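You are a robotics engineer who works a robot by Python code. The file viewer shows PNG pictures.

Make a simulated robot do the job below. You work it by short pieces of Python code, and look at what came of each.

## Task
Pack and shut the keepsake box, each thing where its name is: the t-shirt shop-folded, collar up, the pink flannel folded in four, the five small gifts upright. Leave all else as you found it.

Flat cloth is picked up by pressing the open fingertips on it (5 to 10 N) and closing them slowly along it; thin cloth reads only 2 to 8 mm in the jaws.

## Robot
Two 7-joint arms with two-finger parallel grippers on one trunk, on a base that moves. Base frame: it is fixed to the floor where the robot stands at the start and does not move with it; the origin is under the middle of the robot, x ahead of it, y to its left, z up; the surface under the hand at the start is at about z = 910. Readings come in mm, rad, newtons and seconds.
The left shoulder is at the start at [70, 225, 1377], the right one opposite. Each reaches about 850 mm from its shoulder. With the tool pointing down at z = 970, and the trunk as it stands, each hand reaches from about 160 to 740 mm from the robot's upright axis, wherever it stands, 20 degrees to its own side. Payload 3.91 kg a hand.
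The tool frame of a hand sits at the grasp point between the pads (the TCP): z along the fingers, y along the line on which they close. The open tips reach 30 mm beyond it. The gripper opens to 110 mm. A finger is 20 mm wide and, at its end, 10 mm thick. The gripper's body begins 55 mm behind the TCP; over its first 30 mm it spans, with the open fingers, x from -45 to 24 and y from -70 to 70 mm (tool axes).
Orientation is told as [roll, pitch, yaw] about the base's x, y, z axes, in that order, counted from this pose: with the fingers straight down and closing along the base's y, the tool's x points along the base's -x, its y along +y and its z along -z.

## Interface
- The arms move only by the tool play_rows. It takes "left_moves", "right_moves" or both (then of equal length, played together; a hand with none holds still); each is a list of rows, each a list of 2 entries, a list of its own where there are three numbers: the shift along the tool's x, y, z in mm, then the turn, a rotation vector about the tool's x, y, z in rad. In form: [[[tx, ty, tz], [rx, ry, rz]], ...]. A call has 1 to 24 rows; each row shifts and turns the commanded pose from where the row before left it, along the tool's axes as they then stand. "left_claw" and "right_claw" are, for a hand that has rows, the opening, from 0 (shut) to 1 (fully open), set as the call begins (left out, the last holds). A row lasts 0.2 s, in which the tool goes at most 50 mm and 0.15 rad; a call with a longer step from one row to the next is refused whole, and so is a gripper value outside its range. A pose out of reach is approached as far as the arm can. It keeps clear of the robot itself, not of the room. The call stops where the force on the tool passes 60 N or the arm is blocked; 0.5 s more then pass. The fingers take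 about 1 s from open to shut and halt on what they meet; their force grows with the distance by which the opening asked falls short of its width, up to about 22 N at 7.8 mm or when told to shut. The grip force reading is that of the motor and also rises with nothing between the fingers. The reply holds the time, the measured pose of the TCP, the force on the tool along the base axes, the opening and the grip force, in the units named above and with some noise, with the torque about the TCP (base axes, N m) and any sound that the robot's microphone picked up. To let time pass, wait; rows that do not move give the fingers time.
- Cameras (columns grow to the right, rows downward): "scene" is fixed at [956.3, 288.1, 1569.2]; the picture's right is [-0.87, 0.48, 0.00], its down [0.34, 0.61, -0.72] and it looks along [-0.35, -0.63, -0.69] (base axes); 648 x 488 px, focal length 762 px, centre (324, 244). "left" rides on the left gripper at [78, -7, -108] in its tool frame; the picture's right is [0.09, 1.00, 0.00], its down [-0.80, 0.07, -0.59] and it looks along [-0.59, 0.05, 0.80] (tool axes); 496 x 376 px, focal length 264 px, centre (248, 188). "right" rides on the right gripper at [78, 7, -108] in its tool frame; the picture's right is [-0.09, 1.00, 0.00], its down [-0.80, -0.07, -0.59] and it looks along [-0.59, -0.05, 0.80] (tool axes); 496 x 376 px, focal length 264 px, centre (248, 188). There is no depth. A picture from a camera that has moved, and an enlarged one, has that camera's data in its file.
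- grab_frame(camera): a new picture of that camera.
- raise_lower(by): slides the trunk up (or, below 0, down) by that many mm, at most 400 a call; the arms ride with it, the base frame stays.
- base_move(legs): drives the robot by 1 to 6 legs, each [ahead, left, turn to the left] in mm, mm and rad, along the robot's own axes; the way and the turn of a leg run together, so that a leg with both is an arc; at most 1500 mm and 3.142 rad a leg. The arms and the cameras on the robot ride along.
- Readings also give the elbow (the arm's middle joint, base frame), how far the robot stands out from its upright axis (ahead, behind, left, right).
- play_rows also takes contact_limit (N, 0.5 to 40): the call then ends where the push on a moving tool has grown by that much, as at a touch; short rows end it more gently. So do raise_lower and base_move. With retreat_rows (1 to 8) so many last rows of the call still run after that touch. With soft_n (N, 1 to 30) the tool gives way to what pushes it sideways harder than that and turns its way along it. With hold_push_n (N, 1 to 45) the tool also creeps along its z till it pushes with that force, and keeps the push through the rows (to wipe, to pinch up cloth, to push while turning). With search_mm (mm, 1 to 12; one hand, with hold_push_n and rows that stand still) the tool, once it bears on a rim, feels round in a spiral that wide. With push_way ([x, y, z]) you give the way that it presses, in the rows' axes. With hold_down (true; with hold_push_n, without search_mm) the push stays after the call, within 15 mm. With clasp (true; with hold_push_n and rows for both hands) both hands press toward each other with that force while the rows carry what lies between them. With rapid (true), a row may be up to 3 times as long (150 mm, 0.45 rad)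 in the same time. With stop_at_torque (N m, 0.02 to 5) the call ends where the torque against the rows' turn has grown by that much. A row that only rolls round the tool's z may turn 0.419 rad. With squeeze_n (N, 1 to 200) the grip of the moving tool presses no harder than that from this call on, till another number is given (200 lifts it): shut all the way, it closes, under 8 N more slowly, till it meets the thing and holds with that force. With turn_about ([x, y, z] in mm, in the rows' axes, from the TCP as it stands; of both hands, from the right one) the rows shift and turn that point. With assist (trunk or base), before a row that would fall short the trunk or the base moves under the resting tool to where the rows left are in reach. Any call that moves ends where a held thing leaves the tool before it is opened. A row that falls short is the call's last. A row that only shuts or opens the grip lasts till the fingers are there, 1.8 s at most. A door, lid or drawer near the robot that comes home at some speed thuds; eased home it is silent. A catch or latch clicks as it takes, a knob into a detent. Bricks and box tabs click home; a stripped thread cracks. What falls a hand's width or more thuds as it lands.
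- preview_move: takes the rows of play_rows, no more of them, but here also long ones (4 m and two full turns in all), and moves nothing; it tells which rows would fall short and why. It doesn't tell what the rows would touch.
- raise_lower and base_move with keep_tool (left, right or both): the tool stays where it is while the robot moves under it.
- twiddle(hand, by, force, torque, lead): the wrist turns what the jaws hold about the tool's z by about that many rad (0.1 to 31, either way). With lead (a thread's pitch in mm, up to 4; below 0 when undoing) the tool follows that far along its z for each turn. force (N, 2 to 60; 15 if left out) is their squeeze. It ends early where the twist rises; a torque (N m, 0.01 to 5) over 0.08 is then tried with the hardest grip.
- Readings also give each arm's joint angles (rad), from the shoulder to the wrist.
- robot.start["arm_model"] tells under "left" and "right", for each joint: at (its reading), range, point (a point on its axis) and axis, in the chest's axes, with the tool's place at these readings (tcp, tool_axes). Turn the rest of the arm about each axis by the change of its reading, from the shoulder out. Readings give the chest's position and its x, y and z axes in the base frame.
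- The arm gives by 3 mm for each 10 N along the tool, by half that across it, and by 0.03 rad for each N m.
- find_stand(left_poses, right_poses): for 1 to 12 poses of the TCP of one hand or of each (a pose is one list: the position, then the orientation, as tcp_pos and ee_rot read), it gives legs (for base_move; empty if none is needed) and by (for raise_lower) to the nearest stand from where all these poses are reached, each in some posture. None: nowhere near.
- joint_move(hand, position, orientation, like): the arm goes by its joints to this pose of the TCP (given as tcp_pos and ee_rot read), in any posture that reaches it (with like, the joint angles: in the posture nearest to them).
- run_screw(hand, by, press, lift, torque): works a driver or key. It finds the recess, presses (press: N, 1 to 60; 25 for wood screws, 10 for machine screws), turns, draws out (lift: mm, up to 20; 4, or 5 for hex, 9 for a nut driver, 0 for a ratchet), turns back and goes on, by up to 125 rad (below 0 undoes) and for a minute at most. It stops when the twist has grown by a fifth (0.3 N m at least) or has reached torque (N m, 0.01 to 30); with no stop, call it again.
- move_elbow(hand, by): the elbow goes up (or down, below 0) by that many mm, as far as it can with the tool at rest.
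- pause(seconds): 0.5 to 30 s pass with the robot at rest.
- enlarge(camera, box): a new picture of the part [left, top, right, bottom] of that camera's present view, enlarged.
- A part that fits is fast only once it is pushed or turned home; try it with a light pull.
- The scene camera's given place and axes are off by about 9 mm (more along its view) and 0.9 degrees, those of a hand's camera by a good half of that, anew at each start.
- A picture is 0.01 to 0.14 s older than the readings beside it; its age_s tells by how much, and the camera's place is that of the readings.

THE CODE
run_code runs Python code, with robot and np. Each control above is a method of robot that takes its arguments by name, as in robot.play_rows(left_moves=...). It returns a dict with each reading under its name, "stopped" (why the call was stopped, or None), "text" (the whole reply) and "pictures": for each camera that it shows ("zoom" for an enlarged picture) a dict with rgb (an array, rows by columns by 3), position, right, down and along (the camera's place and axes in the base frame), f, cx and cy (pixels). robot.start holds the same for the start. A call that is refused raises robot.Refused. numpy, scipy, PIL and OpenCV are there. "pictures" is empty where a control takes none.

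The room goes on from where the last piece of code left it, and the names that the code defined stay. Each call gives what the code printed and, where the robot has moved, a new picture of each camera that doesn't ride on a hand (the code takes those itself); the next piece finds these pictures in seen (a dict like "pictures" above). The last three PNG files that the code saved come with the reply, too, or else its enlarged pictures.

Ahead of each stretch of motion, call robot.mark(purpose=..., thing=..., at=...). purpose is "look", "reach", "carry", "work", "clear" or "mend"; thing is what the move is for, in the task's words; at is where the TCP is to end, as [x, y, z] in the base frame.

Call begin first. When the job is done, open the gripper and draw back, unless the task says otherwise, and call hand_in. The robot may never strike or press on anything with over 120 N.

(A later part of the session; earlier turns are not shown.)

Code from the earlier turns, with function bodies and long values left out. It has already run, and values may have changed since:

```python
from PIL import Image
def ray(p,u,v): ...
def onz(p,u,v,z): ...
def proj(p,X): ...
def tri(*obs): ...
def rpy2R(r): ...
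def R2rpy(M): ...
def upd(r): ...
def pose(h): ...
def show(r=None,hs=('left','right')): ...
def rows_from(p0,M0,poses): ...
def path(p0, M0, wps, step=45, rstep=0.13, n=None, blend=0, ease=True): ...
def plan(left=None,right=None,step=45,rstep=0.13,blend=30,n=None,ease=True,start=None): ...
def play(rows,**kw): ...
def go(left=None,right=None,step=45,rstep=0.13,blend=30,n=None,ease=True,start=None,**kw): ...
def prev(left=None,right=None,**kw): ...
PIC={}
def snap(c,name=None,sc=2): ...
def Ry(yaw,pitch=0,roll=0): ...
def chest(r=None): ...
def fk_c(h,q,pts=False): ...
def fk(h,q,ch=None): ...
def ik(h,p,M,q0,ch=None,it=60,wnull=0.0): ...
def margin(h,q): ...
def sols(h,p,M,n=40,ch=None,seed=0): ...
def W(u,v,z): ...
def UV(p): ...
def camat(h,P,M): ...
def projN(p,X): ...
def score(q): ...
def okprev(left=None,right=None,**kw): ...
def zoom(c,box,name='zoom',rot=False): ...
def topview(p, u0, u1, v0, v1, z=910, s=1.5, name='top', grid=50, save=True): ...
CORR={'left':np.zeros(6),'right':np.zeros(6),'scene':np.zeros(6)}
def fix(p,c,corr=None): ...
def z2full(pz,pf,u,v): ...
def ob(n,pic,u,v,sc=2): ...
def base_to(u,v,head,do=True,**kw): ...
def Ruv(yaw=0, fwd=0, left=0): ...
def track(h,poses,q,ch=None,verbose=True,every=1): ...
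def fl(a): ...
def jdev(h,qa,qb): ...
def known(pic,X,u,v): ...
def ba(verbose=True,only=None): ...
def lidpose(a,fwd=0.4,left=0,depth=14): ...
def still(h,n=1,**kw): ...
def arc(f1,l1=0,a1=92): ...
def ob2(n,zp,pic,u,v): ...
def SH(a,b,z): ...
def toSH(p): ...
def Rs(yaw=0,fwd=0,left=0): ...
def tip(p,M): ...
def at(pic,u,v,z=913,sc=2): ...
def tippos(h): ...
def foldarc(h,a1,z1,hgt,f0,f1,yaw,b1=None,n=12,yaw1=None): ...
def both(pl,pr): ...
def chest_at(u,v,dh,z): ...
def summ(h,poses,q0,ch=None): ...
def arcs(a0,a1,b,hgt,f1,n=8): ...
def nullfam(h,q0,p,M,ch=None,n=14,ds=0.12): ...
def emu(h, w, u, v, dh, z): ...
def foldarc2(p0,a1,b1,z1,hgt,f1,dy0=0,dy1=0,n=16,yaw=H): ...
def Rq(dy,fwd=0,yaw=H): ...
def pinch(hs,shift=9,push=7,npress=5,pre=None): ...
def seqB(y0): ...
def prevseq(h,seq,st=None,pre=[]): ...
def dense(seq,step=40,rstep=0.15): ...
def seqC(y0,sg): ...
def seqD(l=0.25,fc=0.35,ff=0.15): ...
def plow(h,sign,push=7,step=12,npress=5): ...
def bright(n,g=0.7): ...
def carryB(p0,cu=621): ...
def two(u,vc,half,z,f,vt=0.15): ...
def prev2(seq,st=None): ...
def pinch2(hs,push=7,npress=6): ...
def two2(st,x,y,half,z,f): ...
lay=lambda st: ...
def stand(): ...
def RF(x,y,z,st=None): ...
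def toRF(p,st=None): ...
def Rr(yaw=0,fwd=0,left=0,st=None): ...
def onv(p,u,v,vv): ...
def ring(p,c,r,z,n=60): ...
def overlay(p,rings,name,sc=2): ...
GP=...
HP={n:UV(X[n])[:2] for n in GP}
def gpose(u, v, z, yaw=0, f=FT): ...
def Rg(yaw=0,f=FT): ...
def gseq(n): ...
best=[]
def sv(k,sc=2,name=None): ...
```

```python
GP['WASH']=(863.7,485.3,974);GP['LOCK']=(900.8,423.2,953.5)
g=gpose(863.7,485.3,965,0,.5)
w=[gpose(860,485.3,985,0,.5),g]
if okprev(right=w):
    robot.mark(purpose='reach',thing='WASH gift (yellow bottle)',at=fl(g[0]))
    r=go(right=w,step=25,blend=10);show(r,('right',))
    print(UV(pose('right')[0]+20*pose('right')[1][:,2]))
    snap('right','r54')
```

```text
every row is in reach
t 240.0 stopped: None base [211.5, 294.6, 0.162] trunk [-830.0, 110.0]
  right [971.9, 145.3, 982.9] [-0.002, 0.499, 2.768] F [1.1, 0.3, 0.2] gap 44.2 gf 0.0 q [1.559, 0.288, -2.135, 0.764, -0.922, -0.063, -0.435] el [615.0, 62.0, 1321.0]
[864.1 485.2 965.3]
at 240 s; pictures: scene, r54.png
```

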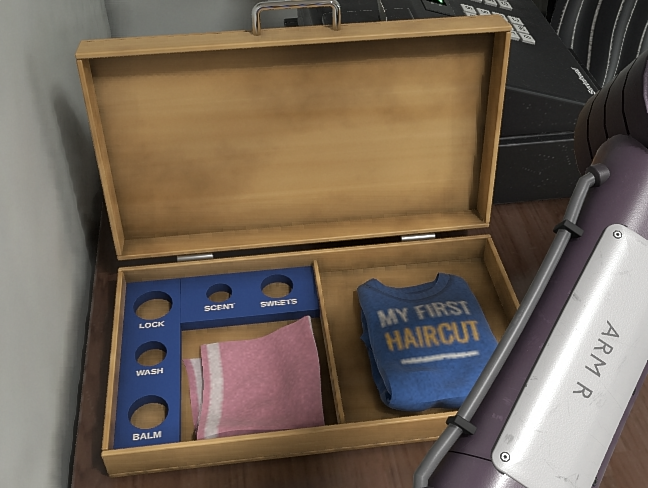

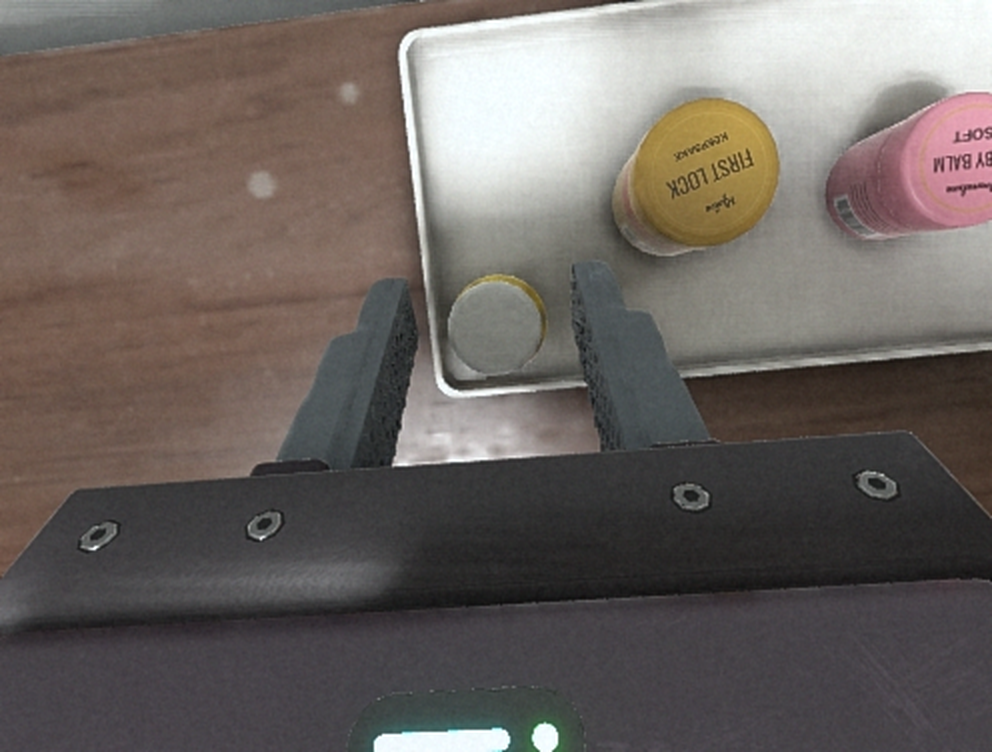

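```python
def gp(h='right'):
    P,M=pose(h);return UV(P+20*M[:,2])
r=still('right',1,right_claw=0);show(r,('right',))
snap('right','r55')
w=[gpose(863.7,485.3,1000,0,.5),gpose(866,455,1040,0,.5),gpose(895,200,1035,0,.5),gpose(905,108,1005,0,.5)]
if 15<r['right_finger_gap']<30 and okprev(right=w):
    robot.mark(purpose='carry',thing='WASH gift (yellow bottle)',at=fl(gpose(907.6,76.7,966,0,.5)[0]))
    r=go(right=w,step=38,blend=30);show(r,('right',));print(gp())
    snap('right','r56');snap('scene','s56')
```

```text
t 241.2 stopped: None base [211.5, 294.6, 0.162] trunk [-830.0, 110.0]
  right [972.2, 145.7, 982.9] [0.0, 0.497, 2.768] F [0.9, -0.2, 1.2] gap 28.0 gf 21.9 q [1.557, 0.284, -2.135, 0.756, -0.923, -0.059, -0.436] el [615.0, 64.0, 1321.0]
every row is in reach
t 244.9 stopped: None base [211.5, 294.6, 0.162] trunk [-830.0, 110.0]
  right [874.3, -222.3, 1021.9] [-0.002, 0.499, 2.775] F [1.4, 0.4, -0.1] gap 28.0 gf 21.2 q [1.745, 1.211, -2.128, 1.141, -0.791, -0.026, -1.051] el [480.0, -168.0, 1345.0]
[ 905.3  107.2 1004.3]
at 245 s; pictures: scene, r55.png, r56.png, s56.png
```

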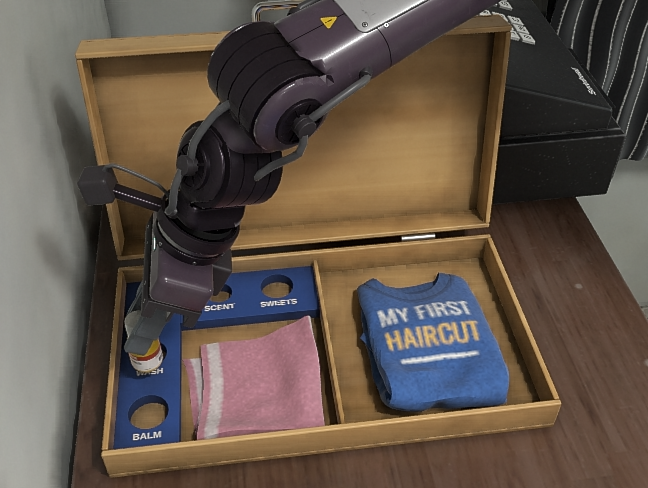

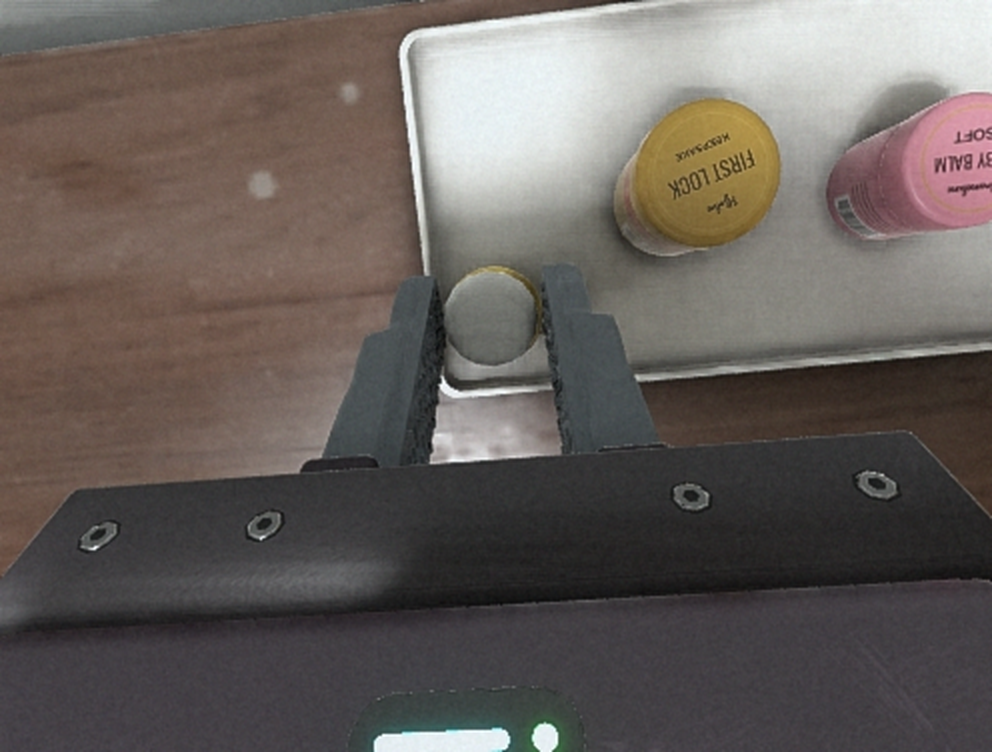

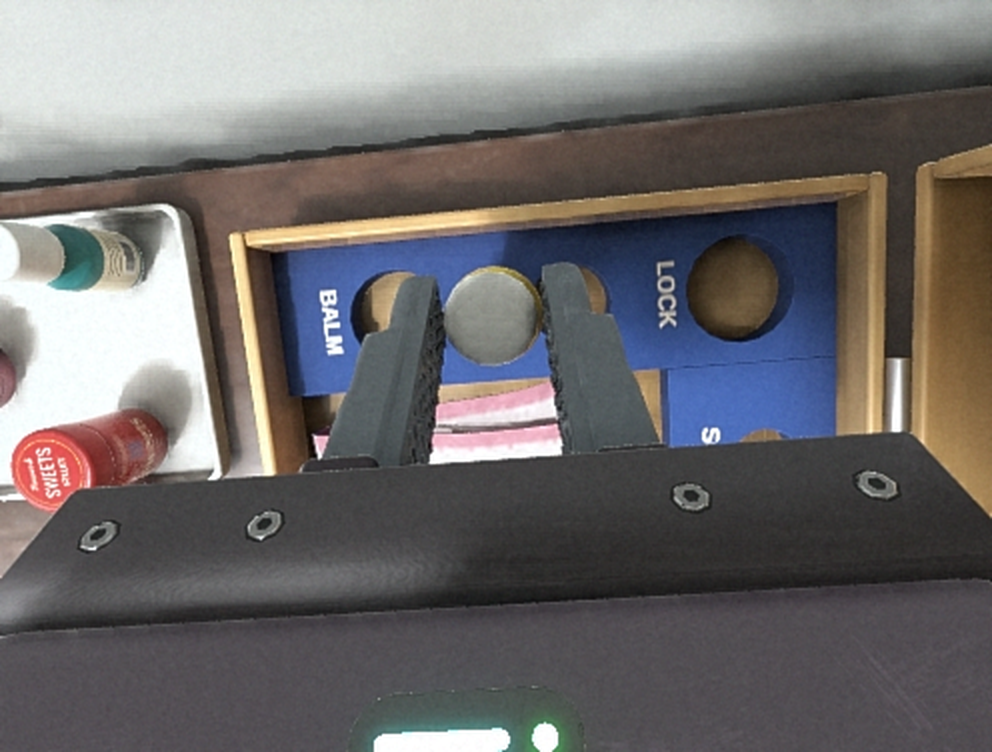

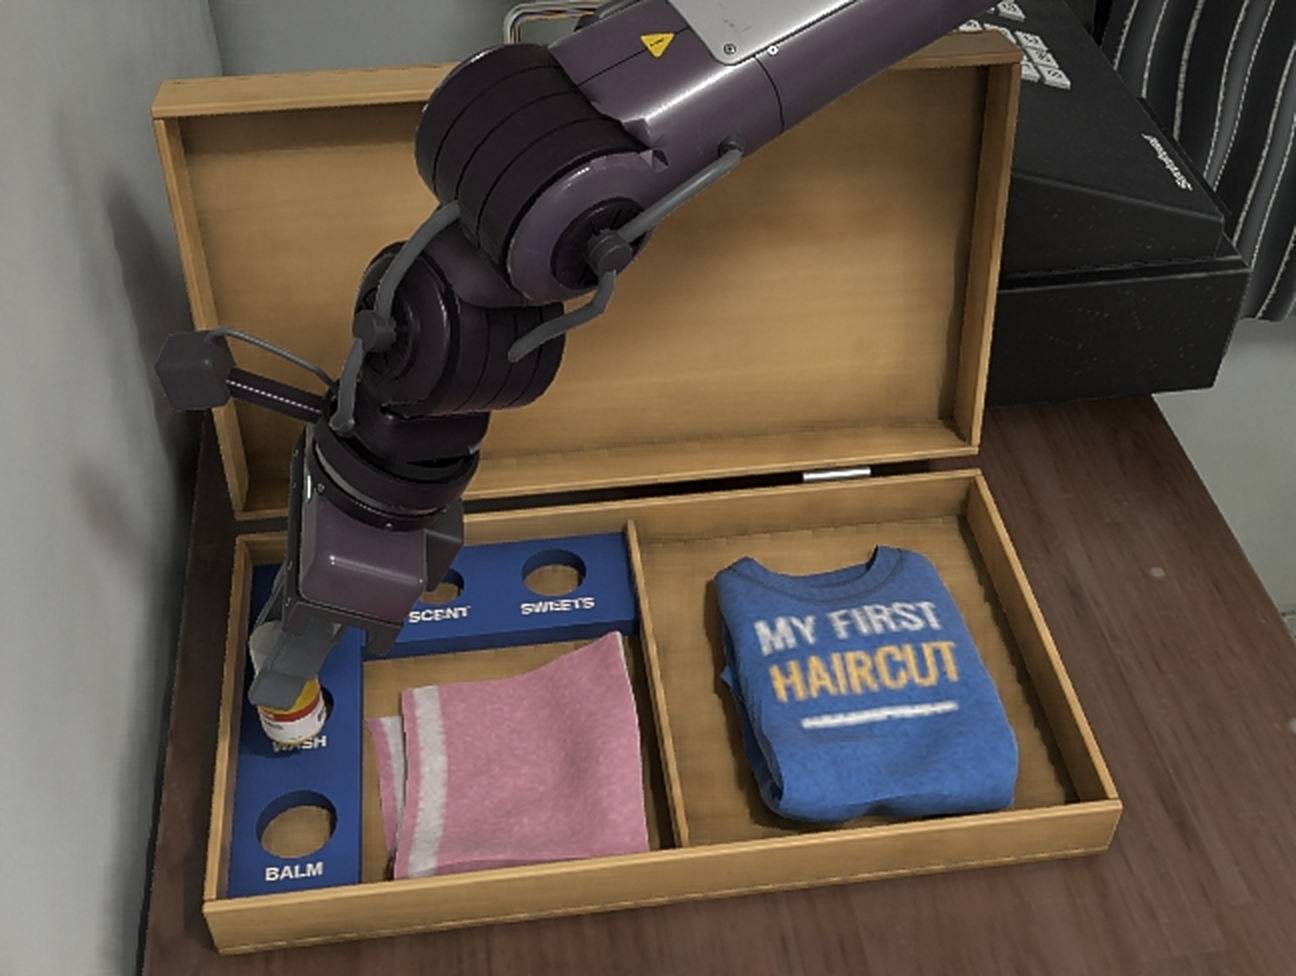

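```python
p=zoom('right',[160,100,420,190],'rz3')
pf=fix(p,'right')
print('cap',UV(at('r56',492,318,1013)),'grip',gp())
HD={'SWEETS':37,'SCENT':28,'LOCK':42,'WASH':33,'BALM':39}
overlay(pf,[(HP[n],HD[n]/2,928) for n in HP]+[(HP[n],HD[n]/2,915) for n in ('LOCK',)],'ov1',sc=3)
```

```text
rz3 (376, 496, 3)
cap [ 907.9  107.8 1013. ] grip [ 905.3  107.2 1004.3]
at 245 s; pictures: rz3.png, ov1.png
```

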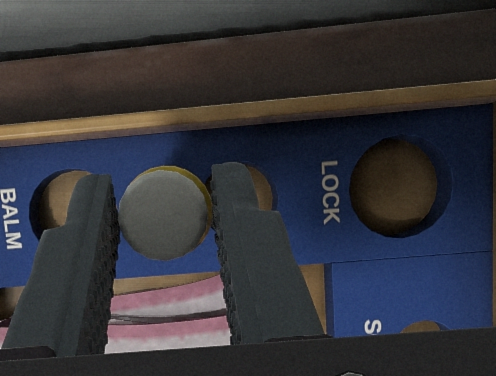

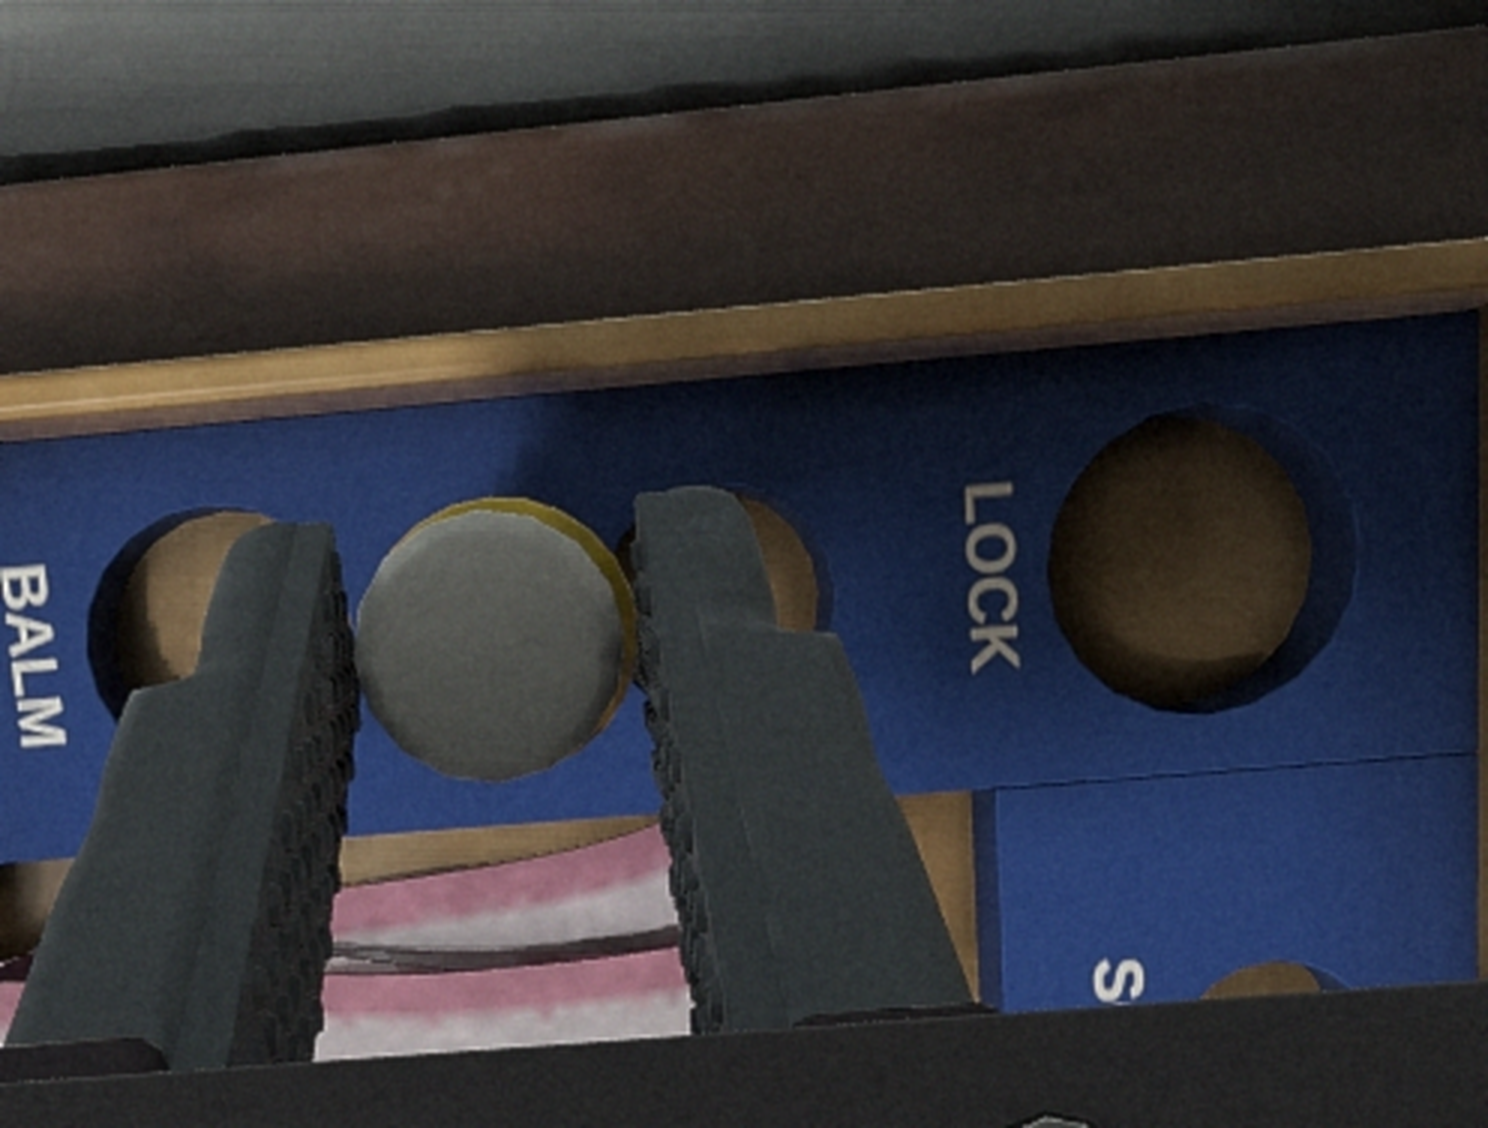

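```python
def ovl(pic,rings,name,sc=3,cam='right',gain=1.0):
    p=fix(PIC[pic],cam);p=dict(p);p['rgb']=np.clip(p['rgb']*gain,0,255).astype(np.uint8)
    overlay(p,[(W(c[0],c[1],0)[:2],r,z) for c,r,z in rings],name,sc=sc)
def circ(pic,pts,z,sc=3,r=None):
    X=np.array([UV(at(pic,a,b,z,sc=sc))[:2] for a,b in pts])
    from scipy.optimize import least_squares
    if r is None:
        s=least_squares(lambda x:np.linalg.norm(X-x[:2],axis=1)-x[2],[*X.mean(0),15])
    else:
        s=least_squares(lambda x:np.linalg.norm(X-x[:2],axis=1)-r,X.mean(0))
    return s.x.round(1),np.abs(s.fun).max().round(2)
print('LOCK',circ('rz3',[(1049,565),(1075,478),(1160,415),(1240,406),(1320,450),(1356,530),(1335,625),(1250,702),(1180,712),(1090,665)],928))
print('WASH',circ('rz3',[(616,552),(632,528),(745,489),(800,522),(828,570),(832,620)],928))
print('BALM',circ('rz3',[(88,640),(105,575),(150,530),(215,508),(265,514),(117,717)],928))
print('cap',circ('rz3',[(357,635),(395,550),(490,511),(580,545),(622,640),(590,735),(490,781),(395,735)],1013))
print('body',circ('rz3',[(420,522),(490,497),(570,520),(620,570),(636,640),(615,715)],989))
ovl('rz3',[(HP[n],HD[n]/2,928) for n in HP],'ov1',gain=1.5)
```

```text
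LOCK (array([909.6,  10.9,  21.4]), np.float64(0.37))
WASH (array([908.7,  79.4,  16.5]), np.float64(0.17))
BALM (array([908.7, 151.6,  19.5]), np.float64(0.33))
cap (array([907.7, 108.1,  11.9]), np.float64(0.21))
body (array([907.6, 108.6,  14.7]), np.float64(0.12))
at 245 s; pictures: ov1.png
```

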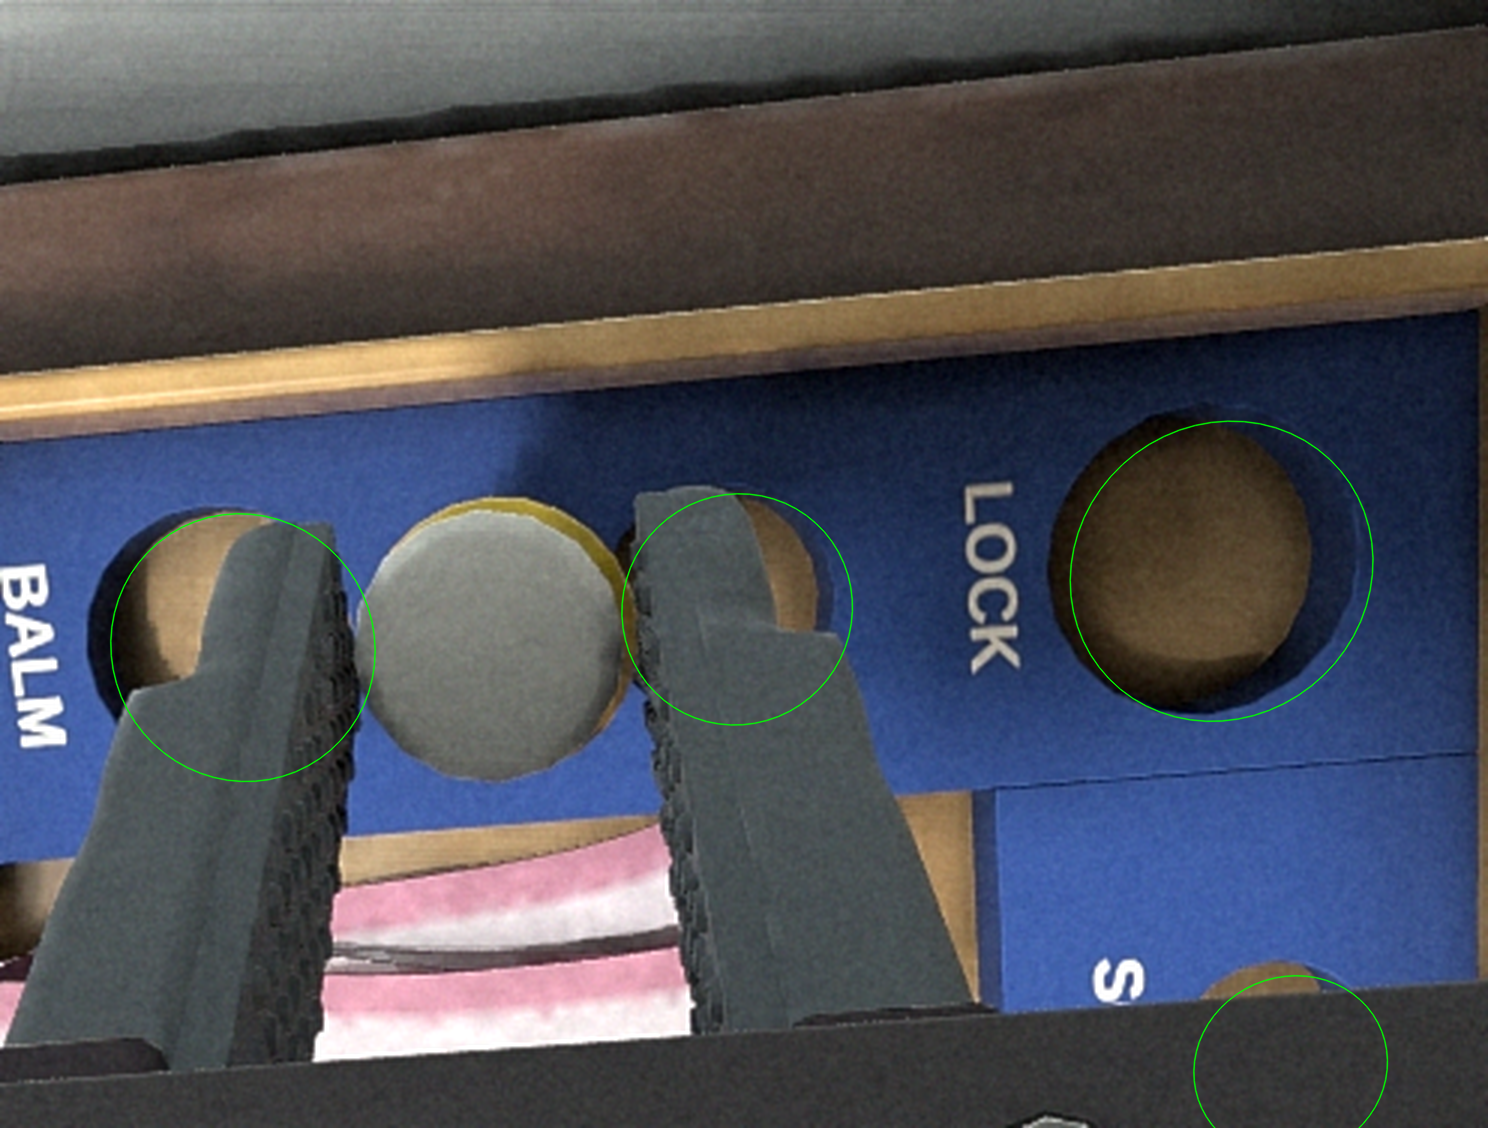

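```python
HP['LOCK']=(909.6,10.9);HP['WASH']=(908.7,79.4);HP['BALM']=(908.7,151.6)
w=[gpose(906.3,78.0,998,0,.5),gpose(906.3,78.0,985,0,.5)]
if okprev(right=w):
    r=go(right=w,step=20,blend=10);show(r,('right',));print(gp())
    zoom('right',[180,100,340,190],'rz4');zoom('scene',[100,290,210,400],'sz4')
```

```text
every row is in reach
t 246.0 stopped: None base [211.5, 294.6, 0.162] trunk [-830.0, 110.0]
  right [865.7, -249.7, 1002.2] [-0.002, 0.499, 2.775] F [1.0, 0.7, -0.2] gap 28.0 gf 21.6 q [1.686, 1.223, -2.135, 1.079, -0.724, 0.023, -1.089] el [477.0, -170.0, 1338.0]
[907.1  78.5 984.6]
rz4 (376, 496, 3)
sz4 (488, 648, 3)
at 246 s; pictures: scene, rz4.png, sz4.png
```

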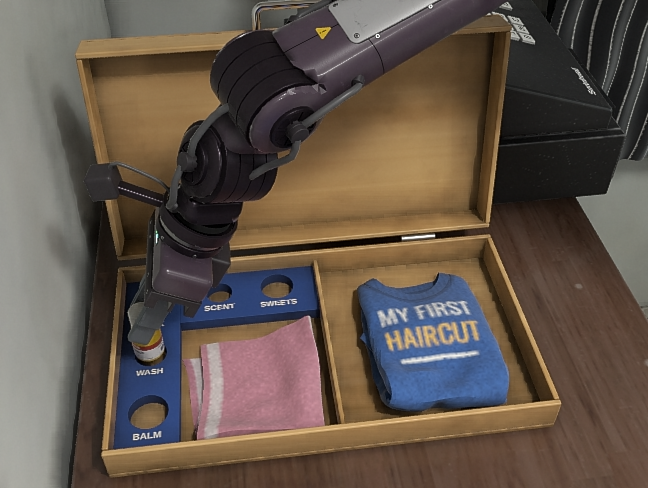

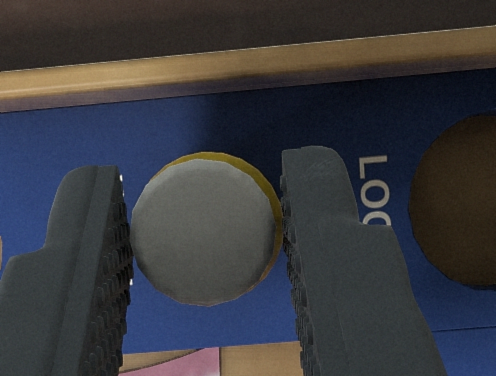

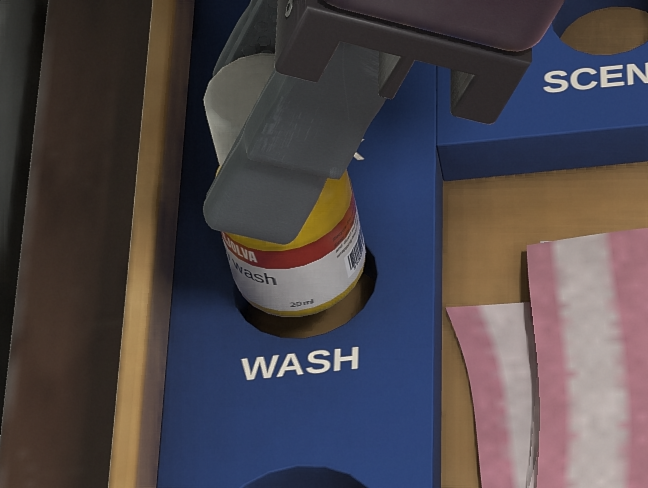

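```python
w=[gpose(906.3,78.2,978,0,.5),gpose(906.3,78.2,963,0,.5)]
r=go(right=w,step=5,blend=2,ease=False,contact_limit=5);show(r,('right',));print(gp());print(r['text'][-400:])
zoom('scene',[100,290,210,400],'sz4')
```

```text
STOP stopped in row 5 (right hand): the force on the tool changed by as much as was asked; the commanded pose now lies on the row's line, as far along as the tool got
t 247.6 stopped: stopped in row 5 (right hand): the force on the tool changed by as much as was asked; the commanded pose now lies on the row's line, as far along as the tool got base [211.5, 294.6, 0.162] trunk [-830.0, 110.0]
  right [865.3, -249.5, 984.6] [-0.002, 0.499, 2.775] F [1.0, 1.7, -0.7] gap 28.0 gf 21.7 q [1.632, 1.206, -2.131, 1.058, -0.679, 0.03, -1.073] el [481.0, -167.0, 1331.0]
[906.7  78.5 967. ]
0.0, 110.0]
robot x, y, heading: [211.5, 294.6, 0.162]
stands out: [590.0, 260.0, 360.0, 690.0]
chest position: [215.4, 292.7, 1334.4]
chest axes: [[0.987, 0.1605, -0.0035], [-0.1605, 0.987, 0.002], [0.0038, -0.0014, 1.0]]
stops so far: 2
stopped in row 5 (right hand): the force on the tool changed by as much as was asked; the commanded pose now lies on the row's line, as far along as the tool got
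sz4 (488, 648, 3)
at 248 s; pictures: scene, sz4.png
```

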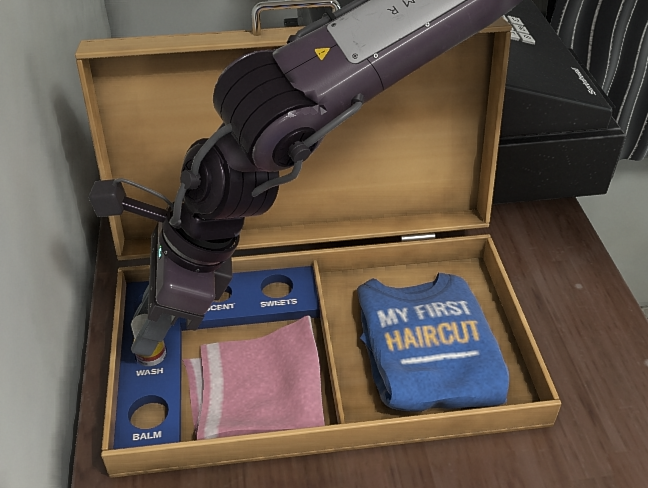

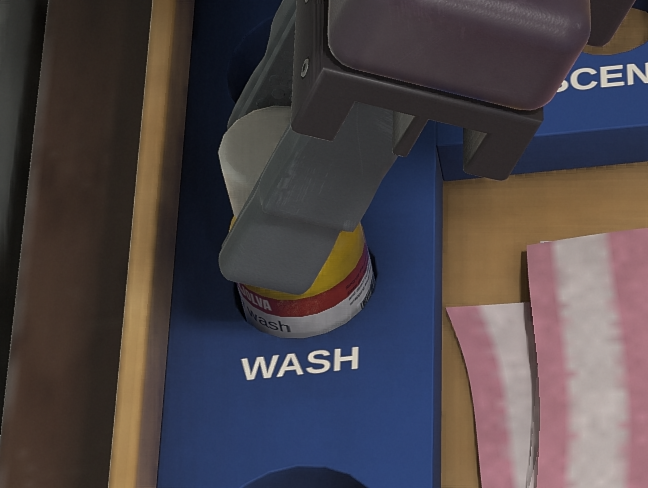

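```python
print('LOCK r54',circ('r54',[(637,172),(660,122),(715,99),(765,125),(779,170),(755,225),(700,246),(652,222)],953.5,sc=2))
print('LOCK rz2',circ('rz2',[(61,195),(80,140),(135,113),(185,140),(198,180),(178,235),(125,260),(78,238)],953.5,sc=1))
print('BALM rz2',circ('rz2',[(310,185),(335,130),(390,109),(435,135),(447,170),(425,222),(370,247),(325,225)],953,sc=1))
robot.mark(purpose='clear',thing='WASH gift (yellow bottle)',at=fl(gpose(900,85,1015,0,.5)[0]))
r=still('right',1,right_claw=54/110);show(r,('right',))
g=gpose(900.8,423.2,945,0,.5)
w=[gpose(903,78.5,1015,0,.5),gpose(895,130,1022,0,.5),gpose(893,380,1015,0,.5),gpose(896,423.2,995,0,.5),g]
if okprev(right=w):
    robot.mark(purpose='reach',thing='LOCK gift (gold jar)',at=fl(g[0]))
    r=go(right=w,step=38,blend=22);show(r,('right',));print(gp())
    snap('right','r57');zoom('scene',[100,290,210,400],'sz4')
```

```text
LOCK r54 (array([900.7, 423.4,  19.6]), np.float64(0.12))
LOCK rz2 (array([900.5, 423.2,  19.6]), np.float64(0.47))
BALM rz2 (array([897.2, 354. ,  18.5]), np.float64(0.24))
t 248.4 stopped: None base [211.5, 294.6, 0.162] trunk [-830.0, 110.0]
  right [864.3, -249.5, 984.4] [-0.002, 0.497, 2.766] F [1.5, 0.3, 0.7] gap 54.0 gf 0.0 q [1.63, 1.206, -2.129, 1.059, -0.681, 0.026, -1.065] el [481.0, -167.0, 1331.0]
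every row is in reach
t 252.1 stopped: None base [211.5, 294.6, 0.162] trunk [-830.0, 110.0]
  right [982.4, 74.1, 962.2] [0.0, 0.506, 2.777] F [2.9, 0.7, 1.8] gap 54.0 gf 0.0 q [1.461, 0.424, -1.972, 0.702, -0.873, -0.131, -0.674] el [607.0, 23.0, 1295.0]
[899.7 422.6 944.7]
sz4 (488, 648, 3)
at 252 s; pictures: scene, r57.png, sz4.png
```

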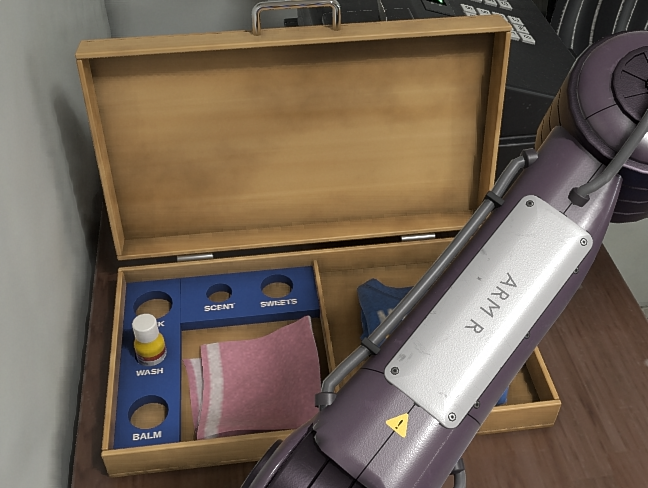

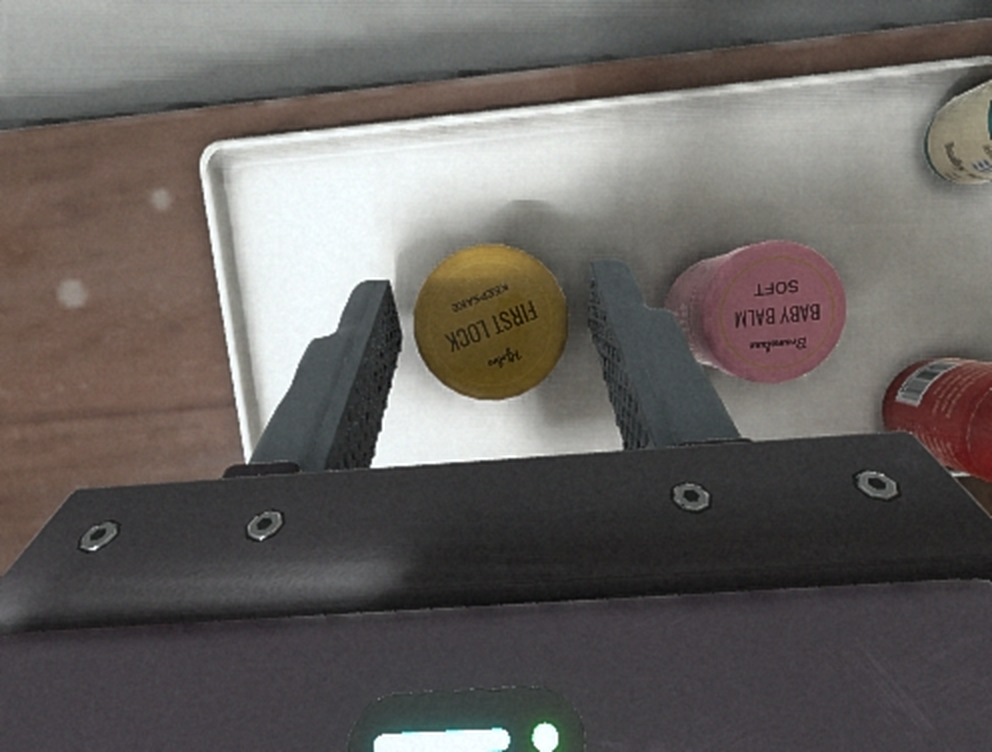

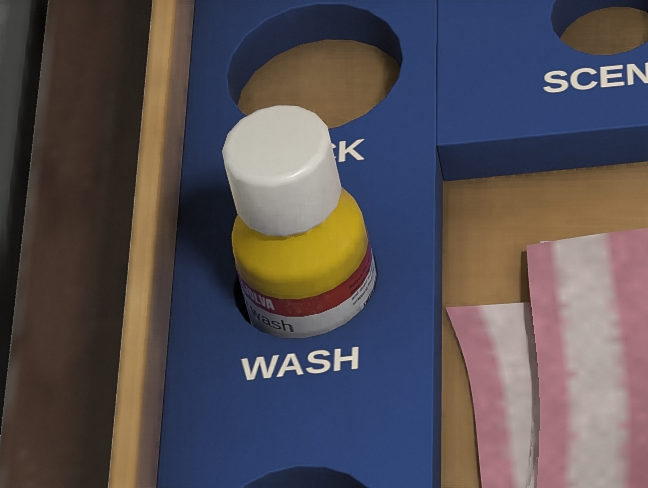

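```python
r=still('right',1,right_claw=0);show(r,('right',));print(gp())
p=zoom('right',[190,110,300,210],'rz5')
Image.fromarray(np.clip(p['rgb']*1.6,0,255).astype(np.uint8)).resize((992,752),Image.LANCZOS).save('rz5.png')
```

```text
t 253.6 stopped: None base [211.5, 294.6, 0.162] trunk [-830.0, 110.0]
  right [983.1, 73.6, 962.0] [0.0, 0.506, 2.775] F [2.8, -0.7, 1.2] gap 37.8 gf 21.8 q [1.459, 0.422, -1.972, 0.695, -0.873, -0.129, -0.675] el [608.0, 24.0, 1295.0]
[900.5 422.4 944.5]
rz5 (376, 496, 3)
at 254 s; pictures: scene, rz5.png
```

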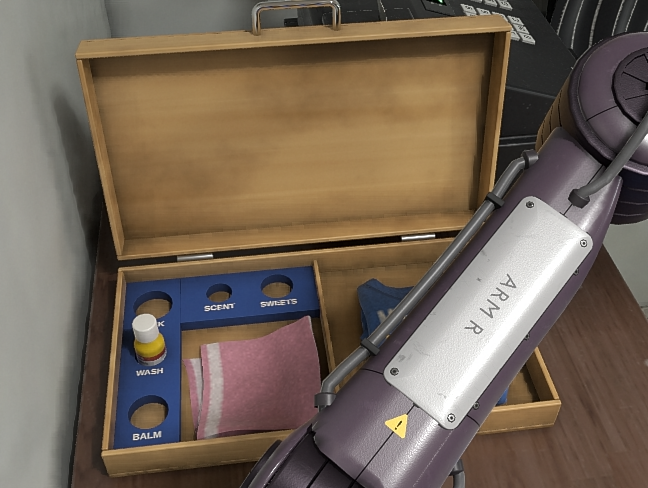

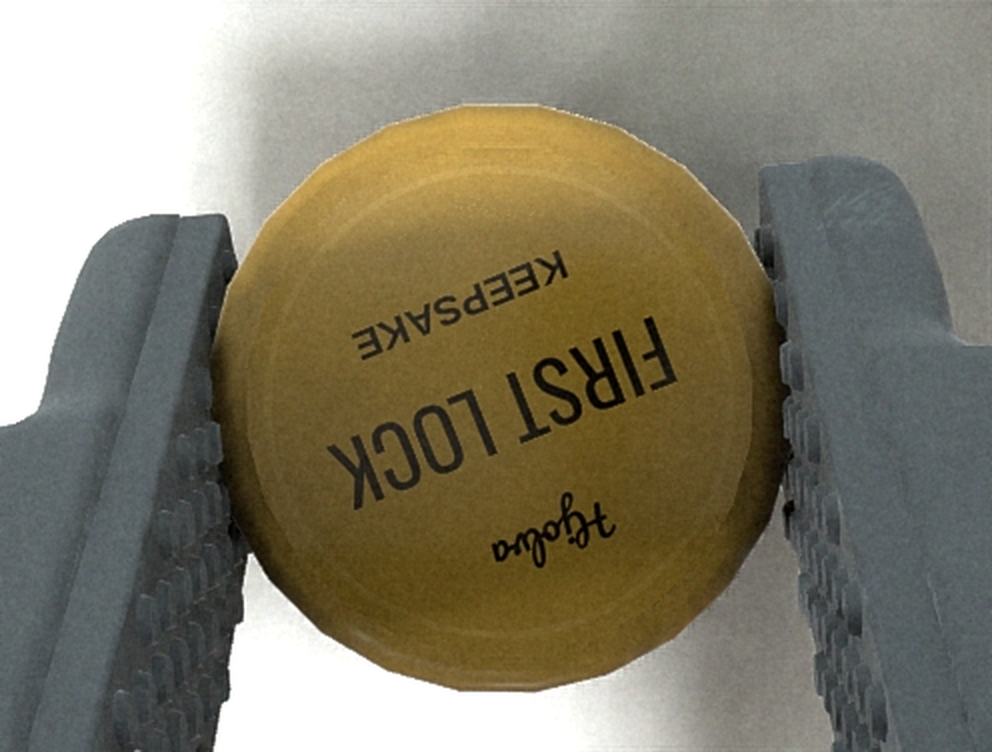

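```python
c=circ('rz5',[(214,375),(270,222),(385,128),(500,103),(625,130),(740,222),(790,400),(738,573),(615,668),(500,691),(385,668),(275,585)],953.5,sc=2);print(c)
off=c[0][:2]-gp()[:2];print('off',off)
tu,tv=np.array(HP['LOCK'])-off
w=[gpose(900.5,422.4,985,0,.5),gpose(898,395,1022,0,.5),gpose(898,70,1025,0,.5),gpose(tu-2,tv+2,1012,0,.5),gpose(tu,tv,985,0,.5),gpose(tu,tv,965,0,.5)]
if okprev(right=w):
    robot.mark(purpose='carry',thing='LOCK gift (gold jar)',at=fl(gpose(tu,tv,946,0,.5)[0]))
    r=go(right=w,step=36,blend=18);show(r,('right',));print(gp(),tu,tv)
    zoom('right',[180,100,340,210],'rz4');zoom('scene',[100,250,210,360],'sz4')
```

```text
(array([900.7, 423.3,  19.9]), np.float64(0.31))
off [0.2 0.9]
every row is in reach
t 257.9 stopped: None base [211.5, 294.6, 0.162] trunk [-830.0, 110.0]
  right [844.2, -314.5, 983.8] [-0.002, 0.497, 2.775] F [2.3, 0.4, 0.1] gap 37.8 gf 21.5 q [1.553, 1.246, -2.08, 0.904, -0.649, 0.154, -1.199] el [471.0, -173.0, 1324.0]
[910.4  10.3 966.2] 909.3962218983772 9.956306821500187
rz4 (376, 496, 3)
sz4 (488, 648, 3)
at 258 s; pictures: scene, rz4.png, sz4.png
```

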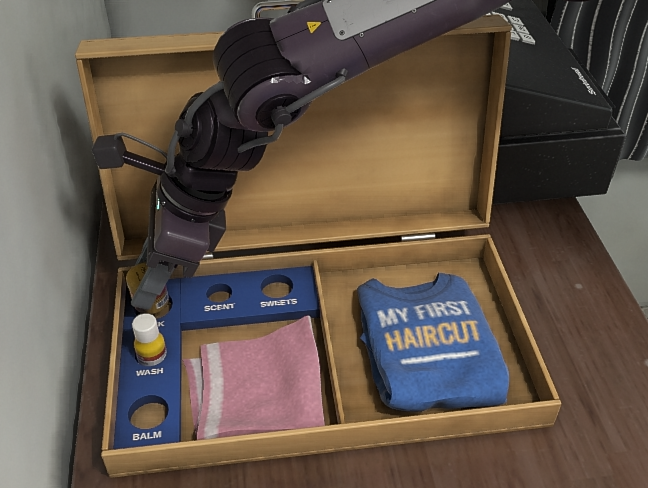

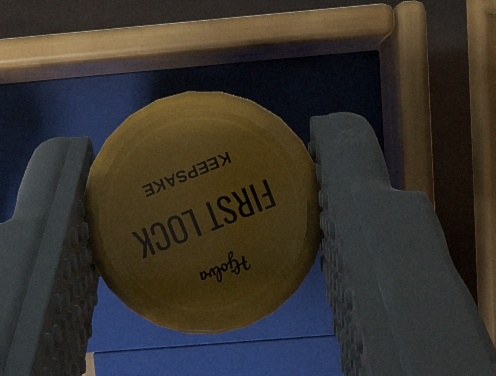

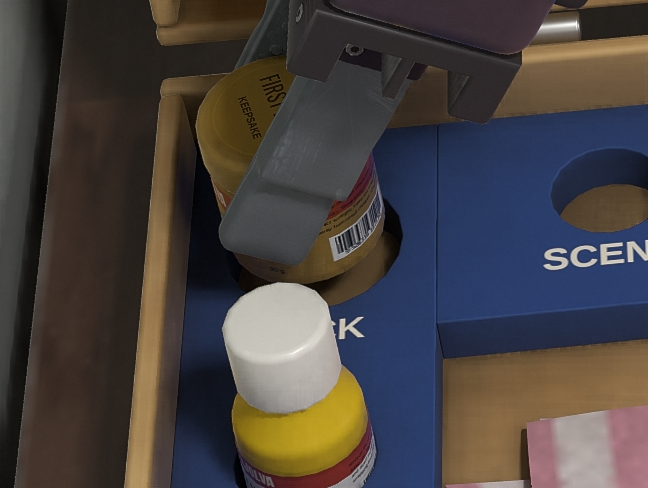

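```python
w=[gpose(tu-0.3,tv,960,0,.5),gpose(tu-0.3,tv,943,0,.5)]
r=go(right=w,step=5,blend=2,ease=False,contact_limit=5);show(r,('right',));print(gp())
zoom('scene',[100,250,210,360],'sz4');zoom('right',[180,100,340,210],'rz4')
```

```text
STOP stopped in row 5 (right hand): the force on the tool changed by as much as was asked; the commanded pose now lies on the row's line, as far along as the tool got
t 259.7 stopped: stopped in row 5 (right hand): the force on the tool changed by as much as was asked; the commanded pose now lies on the row's line, as far along as the tool got base [211.5, 294.6, 0.162] trunk [-831.0, 109.0]
  right [843.3, -314.7, 964.2] [0.007, 0.503, 2.78] F [0.0, -0.1, -0.5] gap 37.8 gf 22.3 q [1.487, 1.223, -2.077, 0.883, -0.592, 0.155, -1.173] el [476.0, -170.0, 1316.0]
[909.7   9.7 946.7]
sz4 (488, 648, 3)
rz4 (376, 496, 3)
at 260 s; pictures: scene, sz4.png, rz4.png
```

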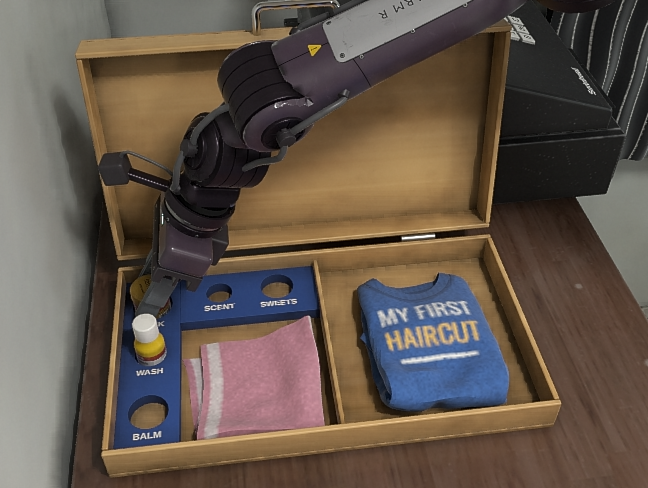

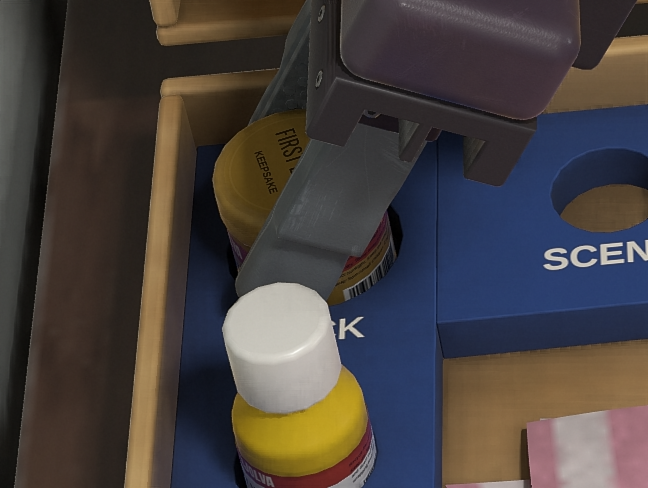

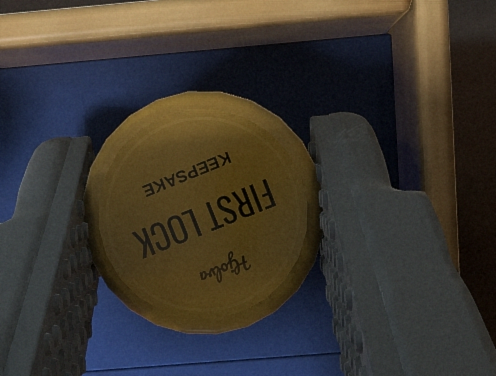

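```python
P,M=pose('right');pf=fix(PIC['rz4'],'right')
def ray(pf,a,b): 
    d=np.array(pf['along'])+(a-pf['cx'])/pf['f']*np.array(pf['right'])+(b-pf['cy'])/pf['f']*np.array(pf['down']);return np.array(pf['position']),d
for px in ((428,191),(393,190),(360,115),(312,117),(440,230),(460,275),(490,345)):
    o,d=ray(pf,*px);o2=M.T@(o-P);d2=M.T@d;X=o2+d2*(10-o2[0])/d2[0];print(px,X.round(1),UV(P+M@X))
for px in ((423,180),(414,20),(455,180)): print('wall',UV(at('rz4',*px,951,sc=1)))
for px in ((398,170),(391,36)): print('foot',UV(at('rz4',*px,928,sc=1)))
```

```text
(428, 191) [10.  33.8  4.8] [911.2 -24.  965. ]
(393, 190) [10.  28.8  5.9] [911.8 -19.  964. ]
(360, 115) [10.  27.8 33.2] [924.9 -18.1 940.1]
(312, 117) [10.  19.3 34.1] [925.3  -9.6 939.3]
(440, 230) [10.  33.1 -6.1] [906.  -23.3 974.6]
(460, 275) [ 10.   33.2 -17.1] [900.7 -23.4 984.2]
(490, 345) [ 10.   33.2 -31.1] [893.9 -23.3 996.5]
wall [912.7 -26.5 951. ]
wall [938.8 -26.1 951. ]
wall [912.2 -31.8 951. ]
foot [914.5 -26.8 928. ]
foot [940.  -26.6 928. ]
at 260 s; pictures: none, as the robot has not moved
```

```python
for z in (951,953,955):
    print(z,'BALM r57',circ('r57',[(702,315),(725,262),(780,240),(830,262),(846,305),(822,360),(770,382),(722,360)],z,sc=2),circ('rz2',[(310,185),(335,130),(390,109),(435,135),(447,170),(425,222),(370,247),(325,225)],z,sc=1))
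robot.mark(purpose='clear',thing='LOCK gift (gold jar)',at=fl(gpose(903,12,1010,0,.5)[0]))
r=still('right',1,right_claw=47/110);show(r,('right',))
g=gpose(897.2,353.3,945,0,.5)
w=[gpose(906,10.5,985,0,.5),gpose(898,22,1015,0,.5),gpose(893,70,1020,0,.5),gpose(890,310,1015,0,.5),gpose(893,353.3,992,0,.5),g]
if okprev(right=w):
    robot.mark(purpose='reach',thing='BALM gift (pink jar)',at=fl(g[0]))
    r=go(right=w,step=36,blend=20);show(r,('right',));print(gp())
    snap('right','r58');zoom('scene',[100,250,210,360],'sz4')
```

```text
951 BALM r57 (array([898.2, 351.5,  17.8]), np.float64(0.38)) (array([897.6, 352.8,  18.7]), np.float64(0.24))
953 BALM r57 (array([898.3, 352.5,  17.6]), np.float64(0.37)) (array([897.2, 354. ,  18.5]), np.float64(0.24))
955 BALM r57 (array([898.4, 353.4,  17.3]), np.float64(0.36)) (array([896.8, 355.2,  18.4]), np.float64(0.24))
t 260.7 stopped: None base [211.5, 294.6, 0.162] trunk [-831.0, 109.0]
  right [843.3, -313.8, 963.6] [0.007, 0.503, 2.78] F [0.1, 0.4, 0.9] gap 46.8 gf 0.0 q [1.485, 1.222, -2.077, 0.883, -0.592, 0.155, -1.171] el [476.0, -170.0, 1316.0]
every row is in reach
t 264.0 stopped: None base [211.5, 294.6, 0.162] trunk [-831.0, 109.0]
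  right [955.5, 9.7, 963.9] [-0.002, 0.499, 2.766] F [2.0, 1.2, 1.0] gap 46.8 gf 0.1 q [1.492, 0.656, -1.965, 0.934, -0.846, -0.182, -0.698] el [587.0, -43.0, 1308.0]
[897.6 352.8 946.3]
sz4 (488, 648, 3)
at 264 s; pictures: scene, r58.png, sz4.png
```

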